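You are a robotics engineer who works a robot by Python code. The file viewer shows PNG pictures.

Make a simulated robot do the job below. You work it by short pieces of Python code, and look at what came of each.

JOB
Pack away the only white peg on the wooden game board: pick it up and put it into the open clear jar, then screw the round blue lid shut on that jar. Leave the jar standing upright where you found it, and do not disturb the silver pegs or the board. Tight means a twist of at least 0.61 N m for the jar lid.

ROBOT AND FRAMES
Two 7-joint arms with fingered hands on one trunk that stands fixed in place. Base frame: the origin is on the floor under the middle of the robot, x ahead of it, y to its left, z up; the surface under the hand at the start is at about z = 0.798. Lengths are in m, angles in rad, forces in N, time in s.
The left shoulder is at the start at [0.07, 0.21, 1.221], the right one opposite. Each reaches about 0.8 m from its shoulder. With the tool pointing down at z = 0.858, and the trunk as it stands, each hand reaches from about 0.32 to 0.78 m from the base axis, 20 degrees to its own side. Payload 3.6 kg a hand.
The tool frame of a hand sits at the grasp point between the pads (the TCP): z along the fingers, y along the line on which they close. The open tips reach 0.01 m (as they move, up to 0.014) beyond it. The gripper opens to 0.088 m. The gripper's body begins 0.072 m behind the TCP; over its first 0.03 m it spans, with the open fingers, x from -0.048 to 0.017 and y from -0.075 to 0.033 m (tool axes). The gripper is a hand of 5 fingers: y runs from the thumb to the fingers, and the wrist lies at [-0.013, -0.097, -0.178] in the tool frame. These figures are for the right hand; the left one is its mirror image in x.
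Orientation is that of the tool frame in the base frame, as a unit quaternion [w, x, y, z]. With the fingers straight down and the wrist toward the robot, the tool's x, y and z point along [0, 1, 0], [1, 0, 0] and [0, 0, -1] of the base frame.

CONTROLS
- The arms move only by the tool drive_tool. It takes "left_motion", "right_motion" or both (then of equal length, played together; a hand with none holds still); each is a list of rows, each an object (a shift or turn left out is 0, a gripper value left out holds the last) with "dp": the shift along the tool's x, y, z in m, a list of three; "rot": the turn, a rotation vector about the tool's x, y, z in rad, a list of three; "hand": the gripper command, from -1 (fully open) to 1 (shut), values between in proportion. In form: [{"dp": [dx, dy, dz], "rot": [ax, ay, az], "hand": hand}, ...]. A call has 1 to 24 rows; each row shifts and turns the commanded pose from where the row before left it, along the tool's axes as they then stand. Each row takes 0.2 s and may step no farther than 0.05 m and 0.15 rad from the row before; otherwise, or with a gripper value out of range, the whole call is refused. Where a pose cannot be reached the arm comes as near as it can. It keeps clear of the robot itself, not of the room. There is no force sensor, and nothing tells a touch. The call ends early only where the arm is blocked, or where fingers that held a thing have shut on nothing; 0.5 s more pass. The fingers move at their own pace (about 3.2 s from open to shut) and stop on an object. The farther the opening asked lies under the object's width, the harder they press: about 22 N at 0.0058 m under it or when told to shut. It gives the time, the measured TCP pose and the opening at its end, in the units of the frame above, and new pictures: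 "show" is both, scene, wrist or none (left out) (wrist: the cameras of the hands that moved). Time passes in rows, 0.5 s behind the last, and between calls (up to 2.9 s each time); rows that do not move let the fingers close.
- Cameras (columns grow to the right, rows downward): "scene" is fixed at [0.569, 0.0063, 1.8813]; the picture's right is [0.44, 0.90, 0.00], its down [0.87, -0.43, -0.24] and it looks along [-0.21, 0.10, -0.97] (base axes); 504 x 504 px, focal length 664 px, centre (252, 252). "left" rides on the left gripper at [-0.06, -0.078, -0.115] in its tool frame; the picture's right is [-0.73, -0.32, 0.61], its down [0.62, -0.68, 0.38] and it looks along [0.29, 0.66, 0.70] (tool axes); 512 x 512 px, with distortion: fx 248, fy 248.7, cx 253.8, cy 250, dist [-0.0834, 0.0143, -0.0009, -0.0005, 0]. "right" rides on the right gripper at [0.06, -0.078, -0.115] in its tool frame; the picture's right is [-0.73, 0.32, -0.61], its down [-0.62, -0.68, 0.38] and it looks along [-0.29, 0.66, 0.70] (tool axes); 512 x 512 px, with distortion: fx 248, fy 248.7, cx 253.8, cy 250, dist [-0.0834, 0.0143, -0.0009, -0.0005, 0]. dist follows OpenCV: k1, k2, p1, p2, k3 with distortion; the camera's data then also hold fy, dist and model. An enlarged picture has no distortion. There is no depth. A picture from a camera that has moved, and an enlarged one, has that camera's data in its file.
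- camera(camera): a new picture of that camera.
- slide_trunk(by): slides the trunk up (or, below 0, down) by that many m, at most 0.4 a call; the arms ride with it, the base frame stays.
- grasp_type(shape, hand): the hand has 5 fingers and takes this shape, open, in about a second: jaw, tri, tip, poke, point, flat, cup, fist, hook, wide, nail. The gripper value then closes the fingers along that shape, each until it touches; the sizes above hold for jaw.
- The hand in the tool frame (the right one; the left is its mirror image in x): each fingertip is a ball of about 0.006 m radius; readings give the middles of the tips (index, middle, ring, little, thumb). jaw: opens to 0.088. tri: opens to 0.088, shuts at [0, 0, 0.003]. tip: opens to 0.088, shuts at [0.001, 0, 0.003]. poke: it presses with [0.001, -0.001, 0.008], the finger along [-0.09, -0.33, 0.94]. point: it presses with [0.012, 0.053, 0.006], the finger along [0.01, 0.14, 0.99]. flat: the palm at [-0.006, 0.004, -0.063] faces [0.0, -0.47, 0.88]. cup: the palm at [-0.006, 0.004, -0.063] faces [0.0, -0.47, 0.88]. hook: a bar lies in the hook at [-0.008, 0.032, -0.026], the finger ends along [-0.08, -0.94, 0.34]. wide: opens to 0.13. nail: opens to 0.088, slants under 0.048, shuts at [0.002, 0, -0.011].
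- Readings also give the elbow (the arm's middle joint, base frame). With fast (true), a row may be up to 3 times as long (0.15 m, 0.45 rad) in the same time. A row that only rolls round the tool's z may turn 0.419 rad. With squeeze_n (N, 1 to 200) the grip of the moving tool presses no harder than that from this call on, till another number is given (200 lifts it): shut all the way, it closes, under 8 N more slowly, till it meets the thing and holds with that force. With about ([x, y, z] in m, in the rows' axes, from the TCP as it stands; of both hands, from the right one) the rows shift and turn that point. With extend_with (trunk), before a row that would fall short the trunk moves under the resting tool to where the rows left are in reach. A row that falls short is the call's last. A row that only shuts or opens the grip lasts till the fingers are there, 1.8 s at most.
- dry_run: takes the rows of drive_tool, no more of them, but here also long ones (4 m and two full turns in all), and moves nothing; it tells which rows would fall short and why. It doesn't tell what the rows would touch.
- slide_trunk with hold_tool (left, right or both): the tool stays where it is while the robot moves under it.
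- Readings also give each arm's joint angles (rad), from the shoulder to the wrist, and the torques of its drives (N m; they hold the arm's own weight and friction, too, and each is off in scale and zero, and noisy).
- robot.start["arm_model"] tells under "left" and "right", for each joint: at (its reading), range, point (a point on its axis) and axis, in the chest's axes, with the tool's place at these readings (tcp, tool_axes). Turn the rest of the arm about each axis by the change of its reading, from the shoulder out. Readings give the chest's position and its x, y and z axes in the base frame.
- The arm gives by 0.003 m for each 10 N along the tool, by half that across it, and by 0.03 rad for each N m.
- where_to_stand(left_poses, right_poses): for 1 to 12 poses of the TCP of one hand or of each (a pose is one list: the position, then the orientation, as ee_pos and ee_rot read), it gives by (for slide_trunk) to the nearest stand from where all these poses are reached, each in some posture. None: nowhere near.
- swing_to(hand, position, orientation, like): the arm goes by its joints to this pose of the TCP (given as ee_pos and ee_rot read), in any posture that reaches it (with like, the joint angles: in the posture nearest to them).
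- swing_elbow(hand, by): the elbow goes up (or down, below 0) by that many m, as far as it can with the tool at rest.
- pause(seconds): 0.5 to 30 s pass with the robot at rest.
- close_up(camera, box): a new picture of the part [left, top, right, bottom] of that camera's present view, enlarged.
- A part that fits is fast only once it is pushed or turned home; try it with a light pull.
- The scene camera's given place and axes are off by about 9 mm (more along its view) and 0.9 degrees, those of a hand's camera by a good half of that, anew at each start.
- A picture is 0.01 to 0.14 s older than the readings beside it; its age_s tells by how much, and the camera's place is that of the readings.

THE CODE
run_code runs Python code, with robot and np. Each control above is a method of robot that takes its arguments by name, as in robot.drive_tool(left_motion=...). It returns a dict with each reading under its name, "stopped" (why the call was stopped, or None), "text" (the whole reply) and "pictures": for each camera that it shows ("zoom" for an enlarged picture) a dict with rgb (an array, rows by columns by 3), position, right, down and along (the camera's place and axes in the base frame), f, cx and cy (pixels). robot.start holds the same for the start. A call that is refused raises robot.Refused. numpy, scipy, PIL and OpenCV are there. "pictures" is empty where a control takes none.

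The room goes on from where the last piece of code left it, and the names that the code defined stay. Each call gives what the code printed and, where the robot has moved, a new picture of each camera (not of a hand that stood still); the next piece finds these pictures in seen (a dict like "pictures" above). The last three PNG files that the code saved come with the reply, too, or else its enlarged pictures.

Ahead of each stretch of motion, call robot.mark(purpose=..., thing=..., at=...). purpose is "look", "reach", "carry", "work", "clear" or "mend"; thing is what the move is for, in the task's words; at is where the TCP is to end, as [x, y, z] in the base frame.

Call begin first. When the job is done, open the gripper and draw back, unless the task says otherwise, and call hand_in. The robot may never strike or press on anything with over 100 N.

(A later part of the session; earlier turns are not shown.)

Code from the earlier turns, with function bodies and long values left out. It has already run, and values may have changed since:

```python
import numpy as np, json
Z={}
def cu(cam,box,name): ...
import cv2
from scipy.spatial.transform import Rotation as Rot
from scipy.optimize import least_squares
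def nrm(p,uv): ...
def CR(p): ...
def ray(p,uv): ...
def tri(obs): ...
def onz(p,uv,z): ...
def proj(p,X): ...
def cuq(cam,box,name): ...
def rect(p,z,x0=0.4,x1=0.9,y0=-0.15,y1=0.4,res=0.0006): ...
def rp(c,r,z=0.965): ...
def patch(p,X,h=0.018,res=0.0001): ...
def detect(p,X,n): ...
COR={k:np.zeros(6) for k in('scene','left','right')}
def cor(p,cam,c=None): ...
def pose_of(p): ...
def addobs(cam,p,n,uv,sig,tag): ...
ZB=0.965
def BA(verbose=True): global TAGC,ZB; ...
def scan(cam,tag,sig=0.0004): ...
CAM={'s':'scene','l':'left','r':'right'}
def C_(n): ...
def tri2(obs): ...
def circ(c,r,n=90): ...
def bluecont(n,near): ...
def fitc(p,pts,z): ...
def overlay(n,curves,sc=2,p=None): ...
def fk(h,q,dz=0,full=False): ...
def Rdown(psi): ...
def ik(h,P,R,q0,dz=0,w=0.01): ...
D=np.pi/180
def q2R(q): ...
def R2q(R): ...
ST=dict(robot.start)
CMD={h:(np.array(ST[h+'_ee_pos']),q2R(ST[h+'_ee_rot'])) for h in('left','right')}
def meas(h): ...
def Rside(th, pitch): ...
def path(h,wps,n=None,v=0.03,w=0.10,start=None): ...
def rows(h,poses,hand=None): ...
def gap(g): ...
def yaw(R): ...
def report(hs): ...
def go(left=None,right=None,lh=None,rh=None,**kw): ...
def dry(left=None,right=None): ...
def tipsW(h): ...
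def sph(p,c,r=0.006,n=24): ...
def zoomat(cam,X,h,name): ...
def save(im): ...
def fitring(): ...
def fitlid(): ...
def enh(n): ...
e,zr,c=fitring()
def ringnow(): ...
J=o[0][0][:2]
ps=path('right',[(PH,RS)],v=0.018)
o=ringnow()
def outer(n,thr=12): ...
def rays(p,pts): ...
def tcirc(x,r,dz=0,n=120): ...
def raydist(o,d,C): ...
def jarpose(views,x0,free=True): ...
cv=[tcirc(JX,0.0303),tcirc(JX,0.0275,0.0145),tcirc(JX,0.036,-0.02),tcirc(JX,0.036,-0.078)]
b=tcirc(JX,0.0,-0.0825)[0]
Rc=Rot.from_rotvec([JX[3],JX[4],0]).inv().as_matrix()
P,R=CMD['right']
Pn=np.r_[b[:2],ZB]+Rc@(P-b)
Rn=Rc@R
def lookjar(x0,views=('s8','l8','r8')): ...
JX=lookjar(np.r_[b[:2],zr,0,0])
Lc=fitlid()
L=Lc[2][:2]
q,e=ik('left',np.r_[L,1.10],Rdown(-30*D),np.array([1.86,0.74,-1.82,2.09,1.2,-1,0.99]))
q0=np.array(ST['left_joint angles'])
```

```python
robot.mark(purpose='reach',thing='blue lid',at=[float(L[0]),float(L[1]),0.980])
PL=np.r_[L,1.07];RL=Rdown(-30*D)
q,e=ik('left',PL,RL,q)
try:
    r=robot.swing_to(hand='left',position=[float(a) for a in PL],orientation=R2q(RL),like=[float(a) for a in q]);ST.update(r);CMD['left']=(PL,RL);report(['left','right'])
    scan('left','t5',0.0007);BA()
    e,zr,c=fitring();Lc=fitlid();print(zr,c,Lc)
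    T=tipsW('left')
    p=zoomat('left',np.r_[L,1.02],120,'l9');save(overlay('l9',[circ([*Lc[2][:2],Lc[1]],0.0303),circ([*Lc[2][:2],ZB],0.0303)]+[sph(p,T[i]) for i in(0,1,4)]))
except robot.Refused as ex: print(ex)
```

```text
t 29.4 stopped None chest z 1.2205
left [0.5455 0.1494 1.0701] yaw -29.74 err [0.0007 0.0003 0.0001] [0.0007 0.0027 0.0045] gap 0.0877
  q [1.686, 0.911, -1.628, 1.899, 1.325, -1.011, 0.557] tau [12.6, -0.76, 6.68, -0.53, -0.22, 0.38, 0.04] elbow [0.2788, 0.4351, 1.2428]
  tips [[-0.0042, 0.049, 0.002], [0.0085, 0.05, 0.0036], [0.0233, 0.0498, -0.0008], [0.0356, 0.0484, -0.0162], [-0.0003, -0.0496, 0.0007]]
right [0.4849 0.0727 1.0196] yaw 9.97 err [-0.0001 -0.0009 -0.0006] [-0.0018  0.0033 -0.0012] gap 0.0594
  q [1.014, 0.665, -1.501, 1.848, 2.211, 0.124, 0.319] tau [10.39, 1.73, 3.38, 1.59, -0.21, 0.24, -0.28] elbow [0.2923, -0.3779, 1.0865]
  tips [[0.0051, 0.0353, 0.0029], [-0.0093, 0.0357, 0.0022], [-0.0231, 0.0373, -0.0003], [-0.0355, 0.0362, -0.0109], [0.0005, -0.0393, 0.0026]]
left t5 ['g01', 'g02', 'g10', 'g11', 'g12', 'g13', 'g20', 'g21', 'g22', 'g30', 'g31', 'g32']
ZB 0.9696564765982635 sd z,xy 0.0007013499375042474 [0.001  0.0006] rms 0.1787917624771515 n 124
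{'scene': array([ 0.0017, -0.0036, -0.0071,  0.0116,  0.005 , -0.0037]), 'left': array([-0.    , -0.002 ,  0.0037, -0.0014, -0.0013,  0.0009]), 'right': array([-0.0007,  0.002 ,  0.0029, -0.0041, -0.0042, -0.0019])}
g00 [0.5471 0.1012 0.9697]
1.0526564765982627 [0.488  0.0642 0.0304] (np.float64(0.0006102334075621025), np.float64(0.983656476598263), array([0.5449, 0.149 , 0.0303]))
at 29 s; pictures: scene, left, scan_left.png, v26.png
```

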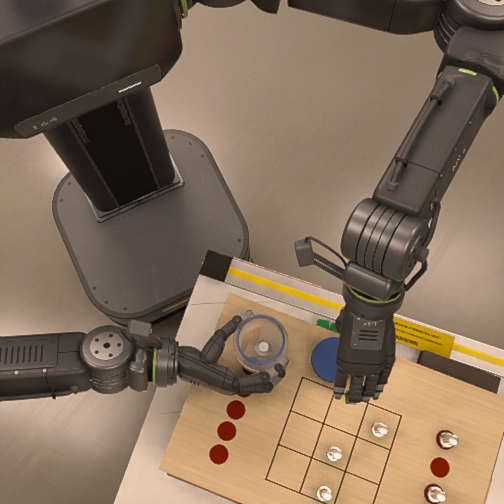

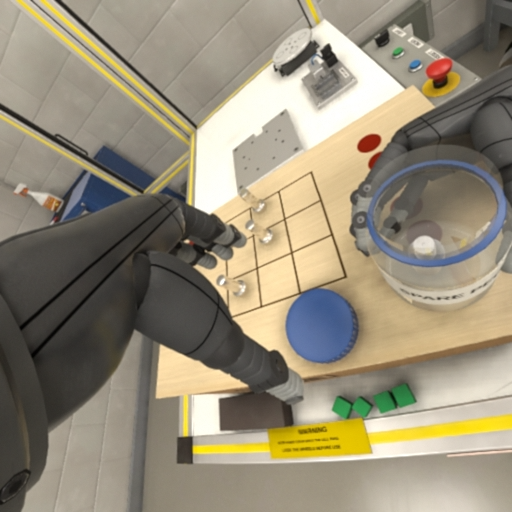

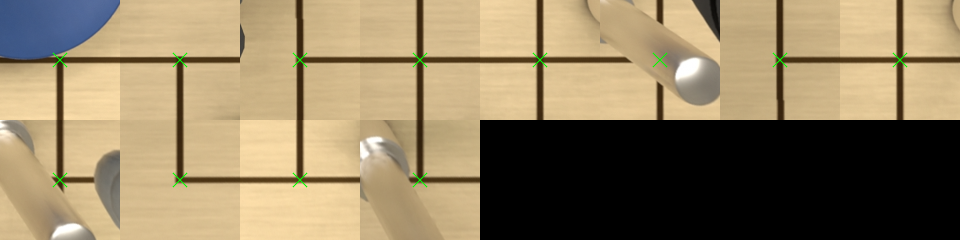

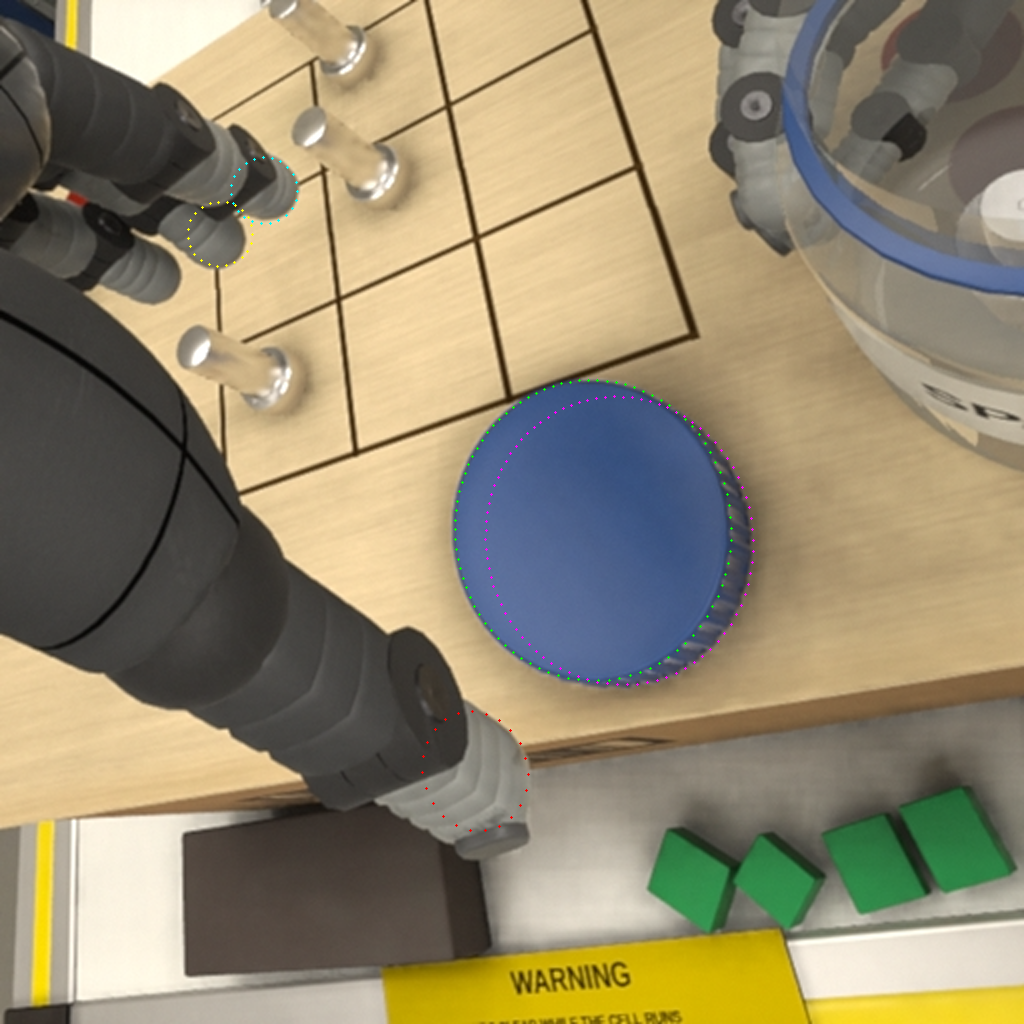

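```python
L=Lc[2][:2]
PG=np.r_[L,ZB+0.0112]-0.004*RL[:,0]
ps=path('left',[(PG,RL)],v=0.02)
go(left=ps,lh=gap(0.08))
T=tipsW('left');print(T-np.r_[L,ZB])
p=zoomat('left',np.r_[L,0.985],110,'l9');save(overlay('l9',[circ([*L,Lc[1]],0.0303),circ([*L,ZB],0.0303)]+[sph(p,T[i]) for i in(0,1,4)]))
```

```text
t 31.3 stopped None chest z 1.2205
left [0.5409 0.147  0.982 ] yaw -29.74 err [-0.002   0.0015  0.0011] [-0.002   0.0035  0.0045] gap 0.0803
  q [1.506, 0.899, -1.681, 1.894, 1.11, -0.876, 0.641] tau [11.98, -0.68, 6.26, -0.07, -0.27, 0.51, 0.04] elbow [0.2819, 0.4308, 1.205]
  tips [[-0.0049, 0.0439, 0.0033], [0.0095, 0.0461, 0.0027], [0.0233, 0.0464, -0.0002], [0.0353, 0.0415, -0.0133], [-0.0005, -0.0475, 0.0018]]
[[ 0.0317 -0.028   0.009 ]
 [ 0.0407 -0.0166  0.0095]
 [ 0.0478 -0.0048  0.0124]
 [ 0.0496  0.0081  0.0254]
 [-0.0455  0.0212  0.0106]]
at 31 s; pictures: scene, left, v27.png
```

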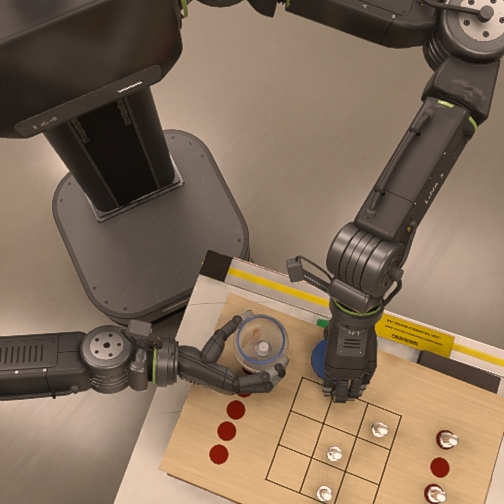

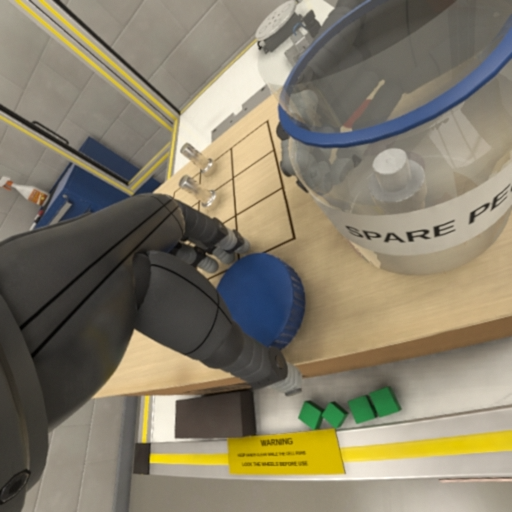

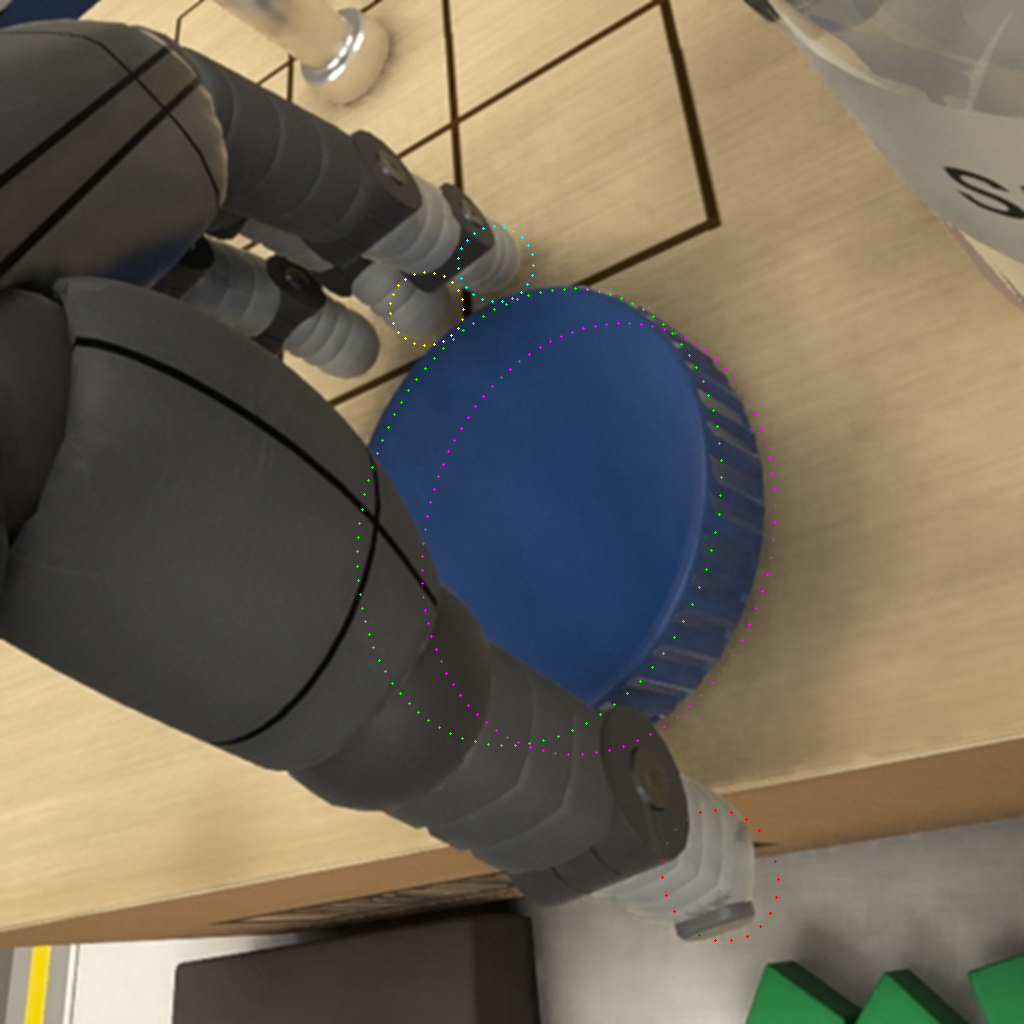

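```python
p=zoomat('left',np.r_[L,0.985],110,'l9')
P,R=meas('left');print(R.T@(Z['l9']['position']-P),R.T@CR(Z['l9']))
s=robot.start;R0=q2R(s['left_ee_rot']);print(R0.T@(s['pictures']['left']['position']-s['left_ee_pos']),R0.T@CR(s['pictures']['left']))
r=robot.camera(camera='left');print(r.keys())
scan('left','t6',0.0008);BA();print(TAGC)
p=C_('l9');Lc=fitlid();print(Lc)
save(overlay('l9',[circ([*Lc[2][:2],Lc[1]],0.0303),circ([*Lc[2][:2],ZB],0.0303)]+[sph(p,T[i]) for i in(0,1,4)]))
p=zoomat('right',np.r_[L,0.985],60,'r9');save(overlay('r9',[circ([*Lc[2][:2],Lc[1]],0.0303),circ([*Lc[2][:2],ZB],0.0303)]+[sph(p,T[i]) for i in(0,1,4)]))
```

```text
[-0.0589 -0.0777 -0.1154] [[-0.7247  0.6255  0.2892]
 [-0.324  -0.6797  0.658 ]
 [ 0.6083  0.3831  0.6952]]
[-0.06   -0.0793 -0.1152] [[-0.7273  0.6219  0.2903]
 [-0.3216 -0.6825  0.6563]
 [ 0.6063  0.384   0.6964]]
dict_keys(['stopped', 'text', 'taken', 'pictures'])
left t6 ['g10', 'g11', 'g20', 'g21', 'g30', 'g31', 'g32']
ZB 0.9698270077537103 sd z,xy 0.0006728764721836888 [0.001  0.0006] rms 0.18452254599411338 n 131
{'scene': array([ 0.0017, -0.0038, -0.0063,  0.0113,  0.0047, -0.0038]), 'left': array([ 0.0007, -0.0019,  0.0038, -0.0016, -0.0016,  0.0004]), 'right': array([-0.0008,  0.002 ,  0.0029, -0.0041, -0.0041, -0.0021])}
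g00 [0.5469 0.101  0.9698]
{('left', 't0'): array([-0.0002, -0.    ,  0.0003,  0.0003, -0.0007,  0.0009]), ('left', 't5'): array([-0.0002, -0.0001, -0.0002,  0.0002, -0.0001, -0.0002]), ('left', 't6'): array([ 0.0004,  0.0001, -0.    , -0.0006,  0.0007, -0.0006]), ('right', 't0'): array([ 0.0001,  0.0001, -0.0002,  0.001 , -0.0004, -0.0003]), ('right', 't1'): array([-0.0004, -0.0008,  0.0005,  0.0002,  0.0003,  0.0003]), ('right', 't2'): array([ 0.0006,  0.0004, -0.0003, -0.0006,  0.0011,  0.0006]), ('right', 't3'): array([-0.0003,  0.0004,  0.0002, -0.0013, -0.0013, -0.0009]), ('right', 't4'): array([-0.0001, -0.0001, -0.0002,  0.0003, -0.0001,  0.0001])}
(np.float64(0.0008231850551173321), np.float64(0.98332700775371), array([0.5448, 0.1487, 0.0303]))
at 31 s; pictures: scan_left.png, v28.png, v29.png
```

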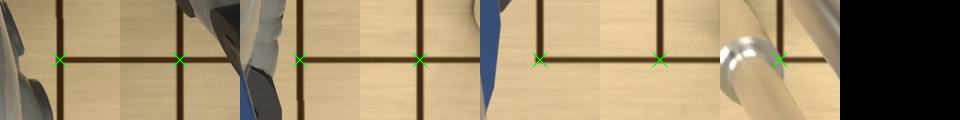

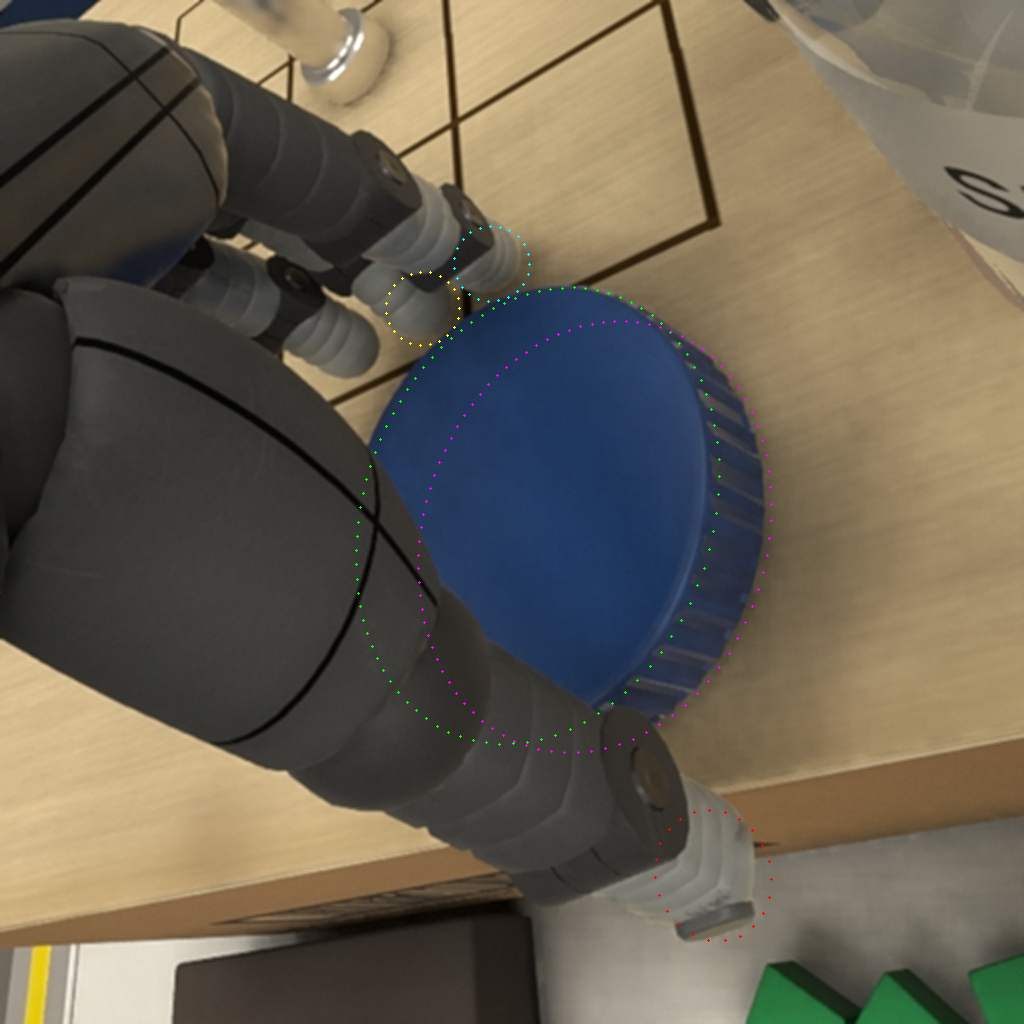

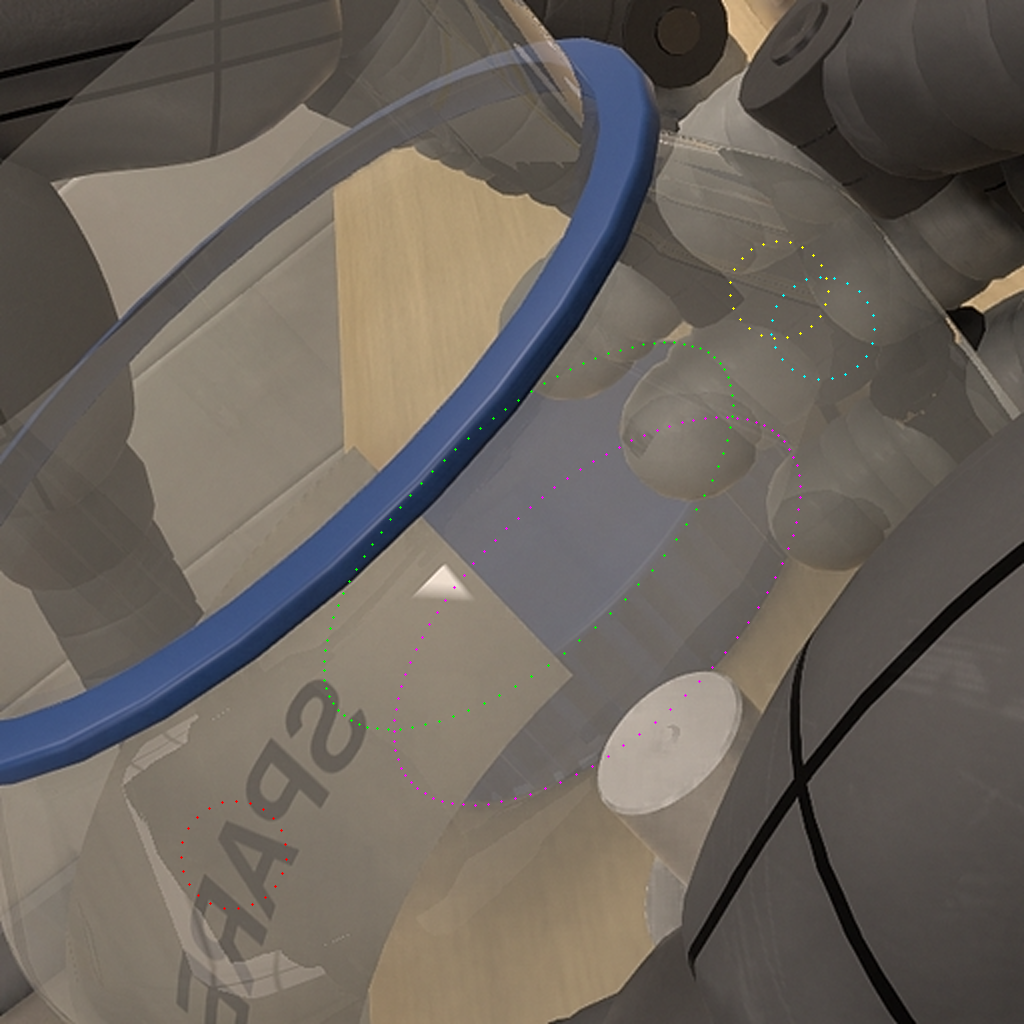

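```python
P,R=CMD['left'];P=P+[0.0005,-0.0005,-0.0007]
go(left=[(P,R),(P,R)],lh=[gap(0.07),1.0])
p=zoomat('left',np.r_[L,0.985],110,'l9')
save(overlay('l9',[circ([*Lc[2][:2],ZB+0.0145],0.0300),circ([*Lc[2][:2],ZB],0.0303)]))
JX=lookjar(JX,('s8','r8'))
dry(left=[(np.r_[L,1.10],Rdown(-30*D)),(np.r_[J,1.10],Rdown(60*D)),(np.r_[J,1.065],Rdown(60*D)),(np.r_[J,1.065],Rdown(-30*D)),(np.r_[J,1.065],Rdown(-100*D)),(np.r_[J,1.065],Rdown(-120*D)),(np.r_[J,1.065],Rdown(-135*D))])
```

```text
t 33.2 stopped None chest z 1.2205
left [0.5431 0.1464 0.9807] yaw -29.74 err [-0.0003  0.0014  0.0005] [-0.002   0.0035  0.0045] gap 0.0526
  q [1.503, 0.895, -1.681, 1.888, 1.108, -0.874, 0.641] tau [12.5, -0.33, 6.26, -0.02, -0.2, 0.41, 0.01] elbow [0.2859, 0.4334, 1.2056]
  tips [[-0.0047, 0.0371, 0.0047], [0.0101, 0.0376, 0.003], [0.0228, 0.0339, 0.0004], [0.0354, 0.0336, -0.0096], [-0.0017, -0.0285, 0.0031]]
jar [0.4847 0.0669 1.0525] tilt deg [ 1.7778 -0.8056] [0.0289 0.0014] med 6.306424565266731e-05
every row is in reach
left fingertips at the last pose, as now bent (base frame): [[0.459, 0.042, 1.06], [0.47, 0.032, 1.062], [0.481, 0.025, 1.065], [0.49, 0.016, 1.075], [0.508, 0.086, 1.062]]
at 33 s; pictures: scene, left, v30.png
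```

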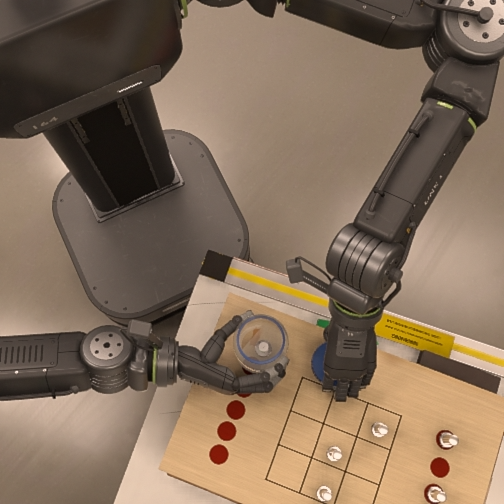

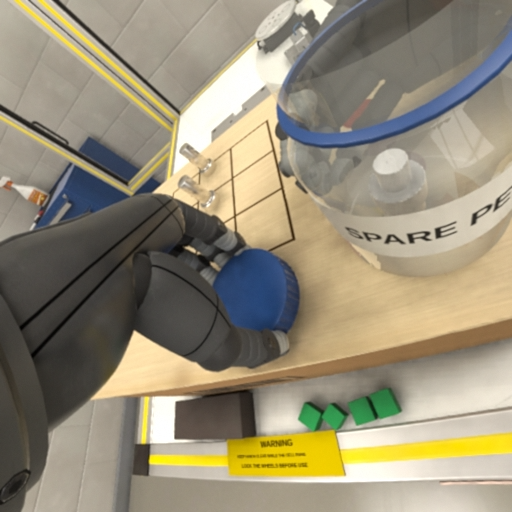

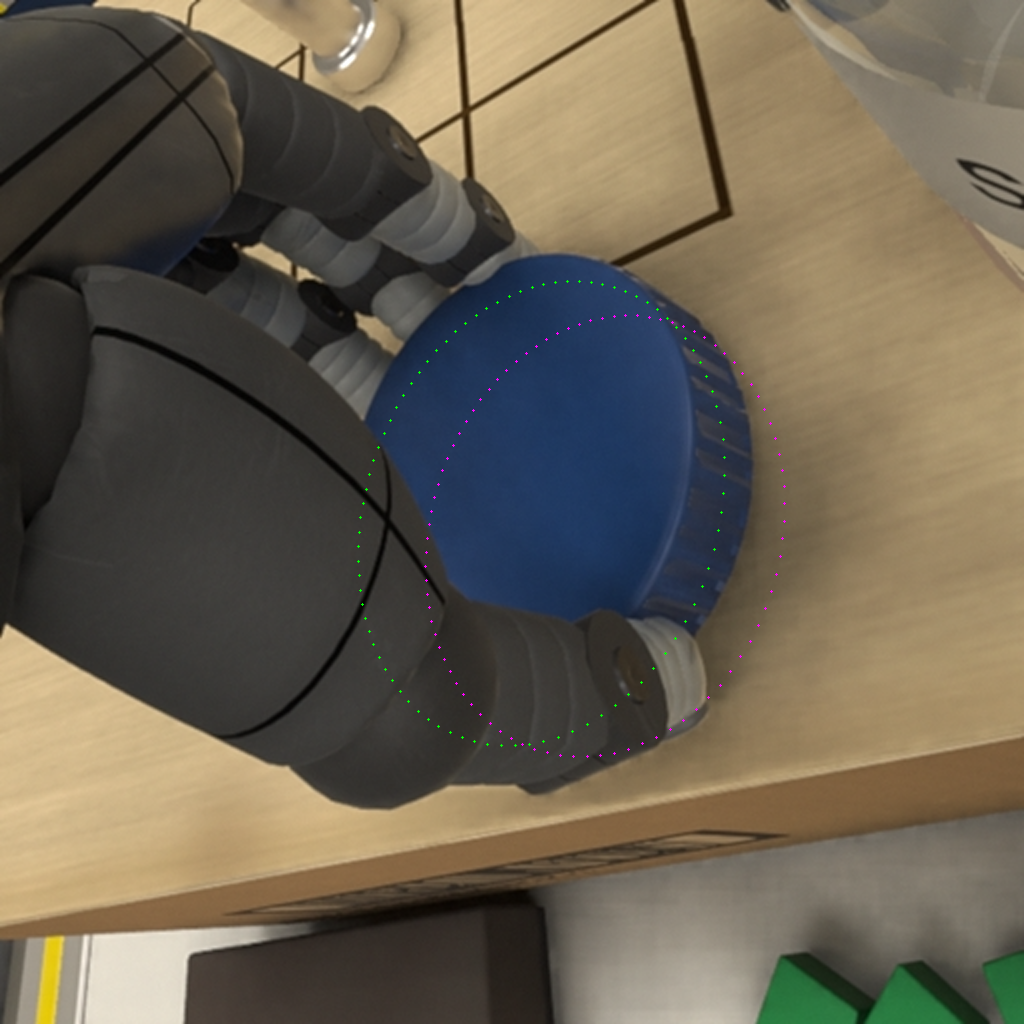

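```python
b=tcirc(JX,0.0,-0.082)[0];Rc=Rot.from_rotvec([JX[3],JX[4],0]).inv().as_matrix()
P,R=CMD['right'];Pn=b-[0,0,0.0007]+Rc@(P-b);Rn=Rc@R
J=b[:2];print(J)
lo=np.array([0.005,0.005,0])
R60=Rdown(60*D);PE=np.r_[J,1.088]-R60@lo
P,R=CMD['left']
ps=path('left',[(P+[0,0,0.035],R),(np.r_[0.9*P[:2]+0.1*PE[:2],1.085],Rdown(-5*D)),(np.r_[0.45*P[:2]+0.55*PE[:2],1.102],Rdown(30*D)),(PE,R60)],v=0.018,w=0.12)
pr=path('right',[(Pn,Rn)],n=6);pr+=[pr[-1]]*(len(ps)-6)
robot.mark(purpose='carry',thing='blue lid',at=[float(PE[0]),float(PE[1]),1.066])
go(left=ps,right=pr)
p=zoomat('right',np.r_[J,1.068],85,'r8');save(overlay('r8',[]))
p=zoomat('left',np.r_[J,1.068],85,'l8');save(overlay('l8',[]))
p=zoomat('scene',np.r_[J,1.068],42,'s8');save(overlay('s8',[],1))
```

```text
[0.4859 0.0694]
t 38.4 stopped None chest z 1.2213
left [0.4881 0.0611 1.088 ] yaw 59.87 err [ 0.0004 -0.0015  0.    ] [-0.0005 -0.0019 -0.0022] gap 0.0514
  q [2.32, 0.065, -2.278, 1.777, 1.836, -1.41, 2.421] tau [11.89, 2.16, 3.04, -3.88, -0.42, -0.25, -0.04] elbow [0.3097, 0.2079, 1.4186]
  tips [[-0.0046, 0.0361, 0.0052], [0.0101, 0.0376, 0.003], [0.0231, 0.0326, -0.0005], [0.0354, 0.0336, -0.0096], [0.0, -0.03, 0.0019]]
right [0.4852 0.0749 1.0202] yaw 10.06 err [-0.0005 -0.0002  0.0008] [ 0.0023 -0.003  -0.0005] gap 0.0587
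  q [1.1, 0.663, -1.593, 1.855, 2.272, 0.166, 0.309] tau [9.95, 0.82, 3.48, 1.59, -0.23, 0.13, -0.28] elbow [0.3003, -0.3742, 1.1025]
  tips [[0.0051, 0.0353, 0.0029], [-0.0093, 0.0357, 0.0022], [-0.0231, 0.0373, -0.0003], [-0.0357, 0.0356, -0.011], [0.0005, -0.0393, 0.0026]]
at 38 s; pictures: scene, left, v31.png, v32.png, v33.png
```

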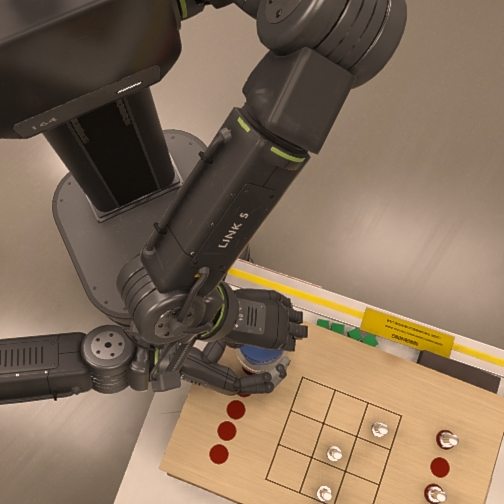

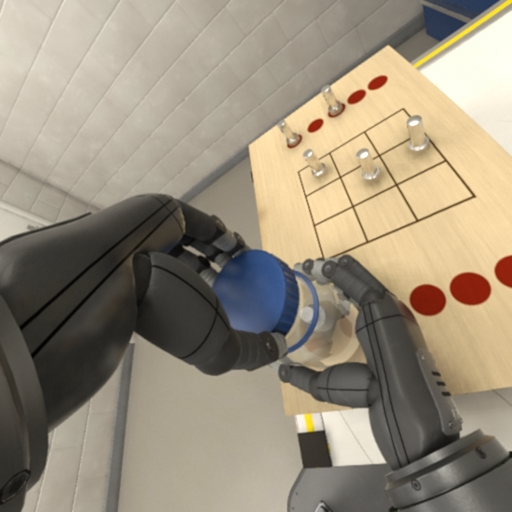

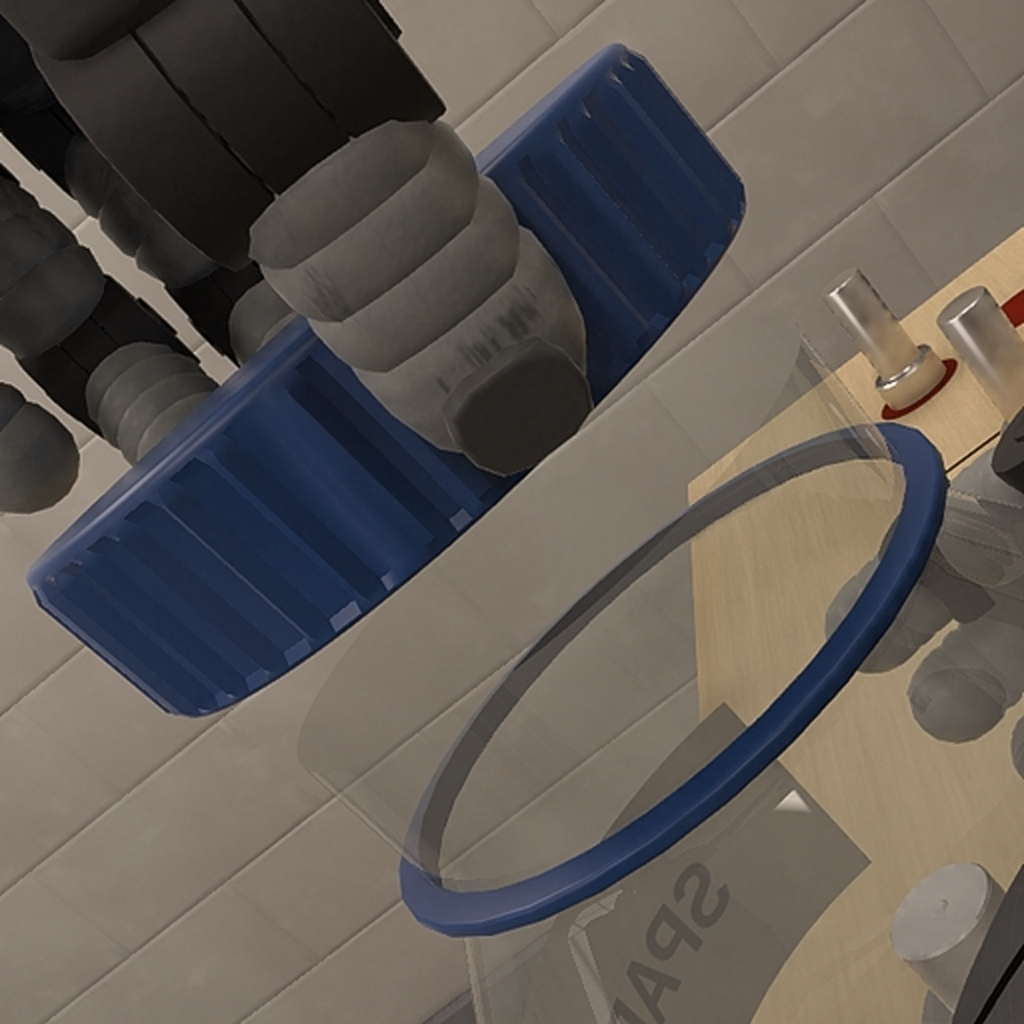

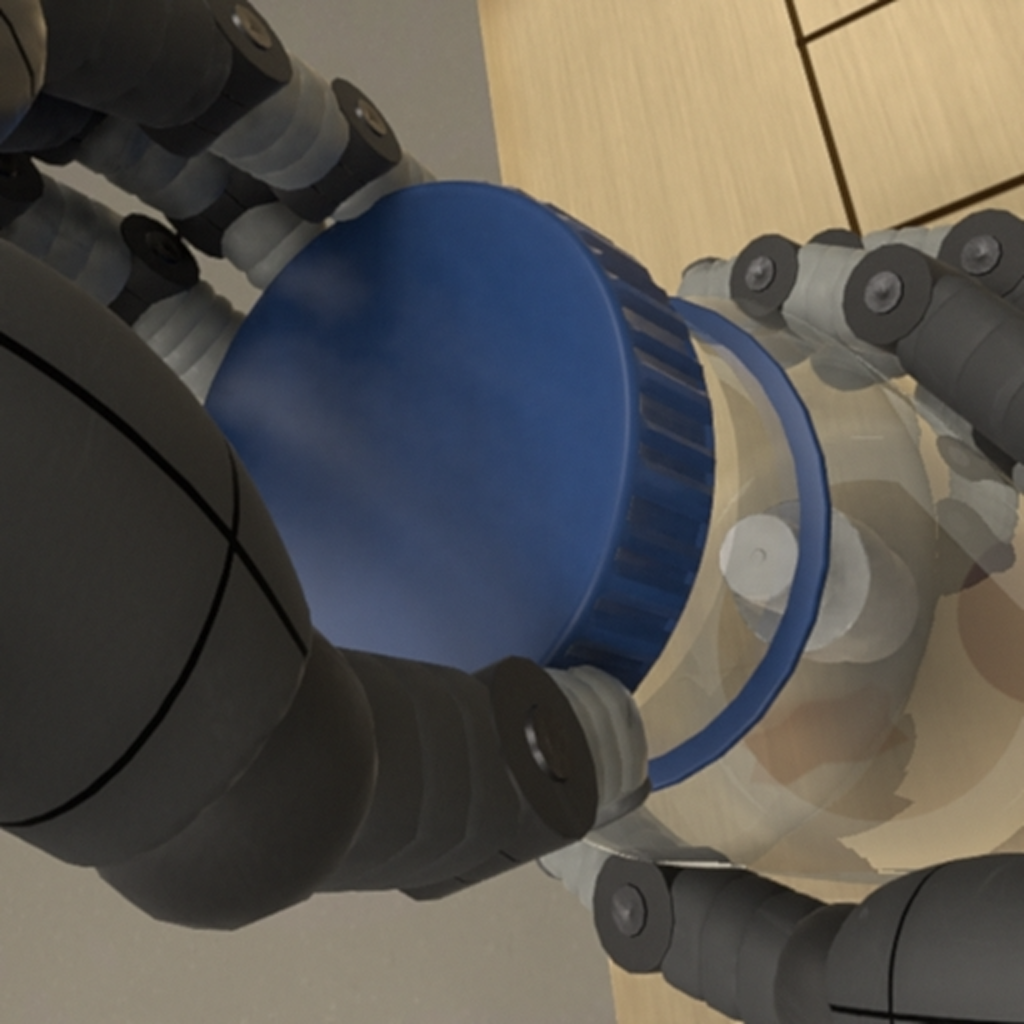

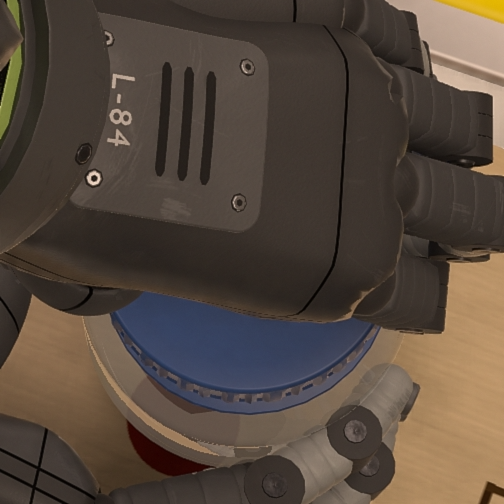

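```python
scan('left','t7',0.0007);scan('right','t7',0.001);BA()
TG={}
def C_(n):
    cam=CAM[n[0]];c=COR[cam]+TAGC.get((cam,TG.get(n)),0);return cor(Z[n],cam,c)
TG={'l8':'t7','r8':'t7'}
def lidpts(x): # x: top centre, tilt, radius, height
    return np.vstack([tcirc(x,x[5]-0.001,0,90),tcirc(x,x[5]-0.0002,-0.001,90),tcirc(x,x[5],-x[6]+0.001,90),tcirc(x,x[5]-0.0005,-x[6],90)])
def hulld(uv,pts):
    from scipy.spatial import ConvexHull
    e=ConvexHull(uv).equations;return (pts@e[:,:2].T+e[:,2]).max(1)
def lidpose(views,x0,fix=None):
    data=[(C_(n),np.vstack(outer(n))[::3]) for n in views]
    def f(x,data):
        M=lidpts(x);pr=[(x[5]-0.0306)*1,(x[6]-0.015)*1] if fix is None else [(x[5]-fix[0])*50,(x[6]-fix[1])*50]
        return np.concatenate([hulld(proj(p,M),pts)*((x[:3]-p['position'])@p['along'])/p['f'] for p,pts in data]+[pr])
    x=np.array(x0)
    for th,fs in((0.004,0.001),(0.0015,0.0003),(0.0007,0.0002)):
        d2=[(p,pts[abs(f(x,[(p,pts)])[:-2])<th]) for p,pts in data]
        r=least_squares(f,x,args=(d2,),loss='cauchy',f_scale=fs,x_scale=[1,1,1,30,30,1,1]);x=r.x
    print('lid',x[:3],'tilt deg',x[3:5]/D,x[5:],'med',np.median(abs(r.fun)),[len(b) for a,b in d2]);return x
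LX=lidpose(['r8','l8','s8'],np.r_[J,1.093,0,0,0.0306,0.015])
def jarpose2(views,x0,LX):
    data=[]
    for n in views:
        p=C_(n);f=Z[n]['rgb'].astype(int);m=((f[...,2]-f[...,0])>12).astype('u1')
        cs,_=cv2.findContours(m,cv2.RETR_LIST,cv2.CHAIN_APPROX_NONE);pts=np.vstack([c[:,0,:]+0.5 for c in cs if len(c)>60])[::3]
        pts=pts[hulld(proj(p,lidpts(LX)),pts)>3];data.append((p,pts))
    def f(x,data):
        M=np.vstack([tcirc(x,0.0289+0.0014*np.cos(a),0.0014*np.sin(a),90) for a in np.linspace(-1.5,1.5,7)])
        return np.concatenate([hulld(proj(p,M),pts)*((x[:3]-p['position'])@p['along'])/p['f'] for p,pts in data])
    x=np.array(x0[:5])
    d1=[]
    for p,pts in data:
        pts=pts[abs(f(x,[(p,pts)]))<0.005]
        if len(pts)>5:d1.append((p,pts[hulld(pts,pts)>-1.5]))
    for th,fs in((0.005,0.001),(0.001,0.0002)):
        d2=[(p,pts[abs(f(x,[(p,pts)]))<th]) for p,pts in d1]
        r=least_squares(f,x,args=(d2,),loss='cauchy',f_scale=fs,x_scale=[1,1,1,30,30]);x=r.x
    print('jar',x[:3],'tilt deg',x[3:5]/D,'med',np.median(abs(r.fun)),[len(b) for a,b in d2]);return x
JX=jarpose2(['r8','l8','s8'],np.r_[J,1.052,0,0],LX)
cv=[tcirc(LX,LX[5]),tcirc(LX,LX[5],-LX[6]),tcirc(JX,0.0303),tcirc(JX,0.0275,0.015)]
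save(overlay('r8',cv));save(overlay('l8',cv))
P,R=CMD['left'];print('lid in tool',R.T@(LX[:3]-P))
```

```text
left t7 ['g01', 'g02', 'g03', 'g10', 'g11', 'g12', 'g13', 'g20', 'g21', 'g22', 'g23', 'g30', 'g31', 'g33', 'c4', 'c3', 'd2', 'd4', 'd5']
right t7 ['g30', 'g31', 'g33', 'd2', 'd4', 'd5']
ZB 0.9699939083146877 sd z,xy 0.0005081786320948349 [0.0005 0.0004] rms 0.19122309021631917 n 156
{'scene': array([ 0.0021, -0.0042, -0.0066,  0.0119,  0.0046, -0.0037]), 'left': array([ 0.0005, -0.0012,  0.003 , -0.0013, -0.0017, -0.0002]), 'right': array([-0.0014,  0.0015,  0.0022, -0.0044, -0.0044, -0.0024])}
g00 [0.5463 0.1017 0.97  ]
lid [0.4848 0.068  1.0926] tilt deg [-0.4596 -1.3753] [0.0306 0.0144] med 8.890398235471755e-05 [232, 147, 74]
jar [0.4856 0.0683 1.0522] tilt deg [-0.4533  0.24  ] med 8.845236525550608e-05 [132, 95, 79]
lid in tool [ 0.0052  0.0032 -0.0046]
at 38 s; pictures: scan_right.png, v34.png, v35.png
```

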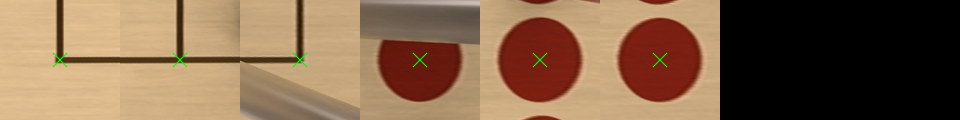

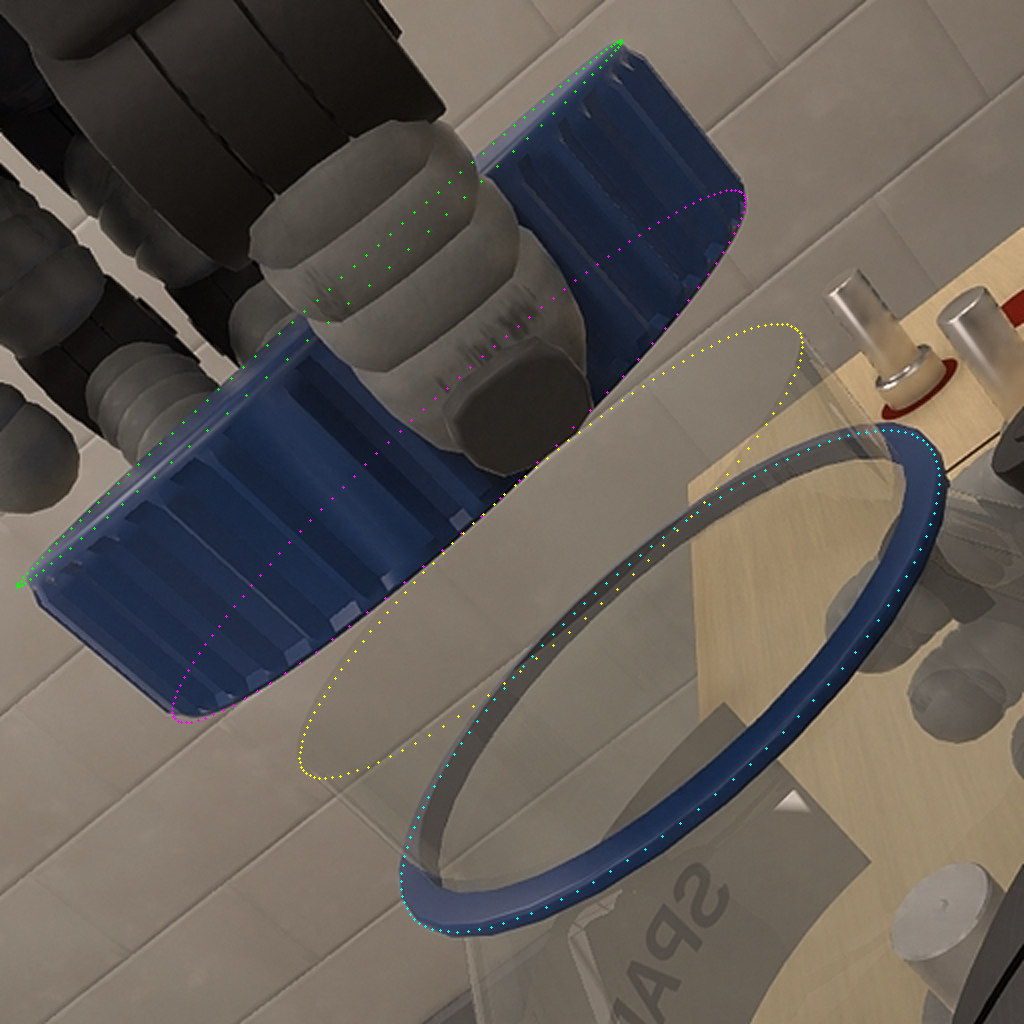

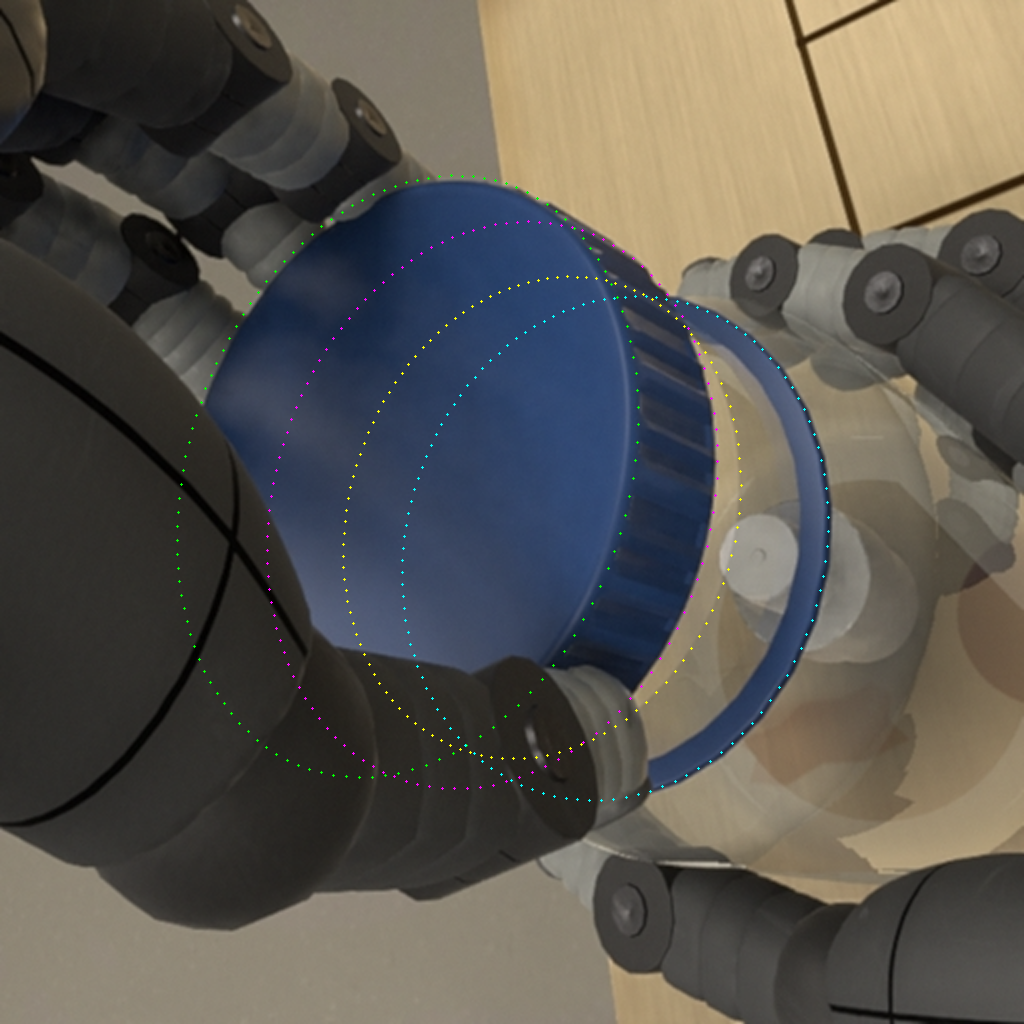

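```python
def Rt(x): return Rot.from_rotvec([x[3],x[4],0]).as_matrix()
def setgrip(LX):
    global GP,GR
    P,R=CMD['left'];GP=Rt(LX).T@(P-LX[:3]);GR=Rt(LX).T@R
def lidcmd(h,phi,JX):
    Rj=Rt(JX);Rl=Rj@Rot.from_rotvec([0,0,phi]).as_matrix();return (JX[:3]+Rj[:,2]*h+Rl@GP,Rl@GR)
setgrip(LX)
def relook(tag=None):
    global LX,JX,TG
    zoomat('right',np.r_[JX[:2],1.06],85,'r8');zoomat('left',np.r_[JX[:2],1.062],85,'l8');zoomat('scene',np.r_[JX[:2],1.068],42,'s8')
    TG={}
    if tag:
        scan('left',tag,0.0007);scan('right',tag,0.001);BA(False);TG={'l8':tag,'r8':tag}
    P,R=CMD['left'];Rl=R@GR.T;c=P-Rl@GP
    LX=lidpose(['r8','l8','s8'],np.r_[c,JX[3:5],0.0306,0.0144],(0.0306,0.0144))
    try: JX=jarpose2(['r8','l8'],JX,LX)
    except Exception as ex: print('jar fit failed',ex)
    print('rel',Rt(JX).T@(LX[:3]-JX[:3]),'lid in tool',R.T@(LX[:3]-P))
    cv=[tcirc(LX,LX[5],0,60),tcirc(LX,LX[5],-LX[6],60),tcirc(JX,0.0303,0,60)]
    save(overlay('r8',cv));save(overlay('l8',cv))
ps=path('left',[lidcmd(0.033,0,JX),lidcmd(0.0215,0,JX)],n=7)
go(left=ps);report(['right'])
relook('t8')
```

```text
t 40.2 stopped None chest z 1.2201
left [0.4881 0.063  1.0697] yaw 59.99 err [-0.0003 -0.0001  0.0006] [ 0.0028 -0.002  -0.0002] gap 0.0513
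  q [2.318, 0.021, -2.342, 1.765, 1.873, -1.342, 2.402] tau [12.09, 1.96, 1.85, -3.55, -0.47, -0.72, 0.0] elbow [0.3059, 0.1987, 1.4166]
  tips [[-0.0046, 0.0361, 0.0052], [0.0091, 0.0358, 0.0025], [0.0228, 0.0319, 0.0], [0.0354, 0.0336, -0.0096], [0.0, -0.03, 0.0019]]
t 40.2 stopped None chest z 1.2201
right [0.4852 0.0753 1.0201] yaw 10.01 err [-0.0005  0.0002  0.0007] [-0.0005 -0.0043 -0.0015] gap 0.0589
  q [1.107, 0.661, -1.6, 1.855, 2.278, 0.169, 0.307] tau [10.42, 1.35, 3.72, 1.34, -0.16, 0.12, -0.18] elbow [0.3034, -0.376, 1.1019]
  tips [[0.0051, 0.0353, 0.0029], [-0.0078, 0.0364, 0.0031], [-0.0227, 0.0374, 0.0007], [-0.0352, 0.0365, -0.011], [0.0009, -0.0394, 0.0027]]
left t8 ['g01', 'g02', 'g03', 'g10', 'g11', 'g12', 'g13', 'g20', 'g21', 'g22', 'g23', 'g30', 'g31', 'g33', 'c4', 'c3', 'd2', 'd4', 'd5']
right t8 ['g30', 'g31', 'g33', 'd2', 'd4', 'd5']
lid [0.4848 0.0692 1.0745] tilt deg [-0.714  -0.1947] [0.0306 0.0144] med 9.600285513169157e-05 [219, 136, 46]
jar [0.4849 0.0689 1.0526] tilt deg [-1.2975  0.2778] med 5.179082016832644e-05 [126, 80]
rel [-0.0003 -0.0002  0.0219] lid in tool [ 0.0063  0.0034 -0.0054]
at 40 s; pictures: scene, left, scan_right.png, v36.png, v37.png
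```

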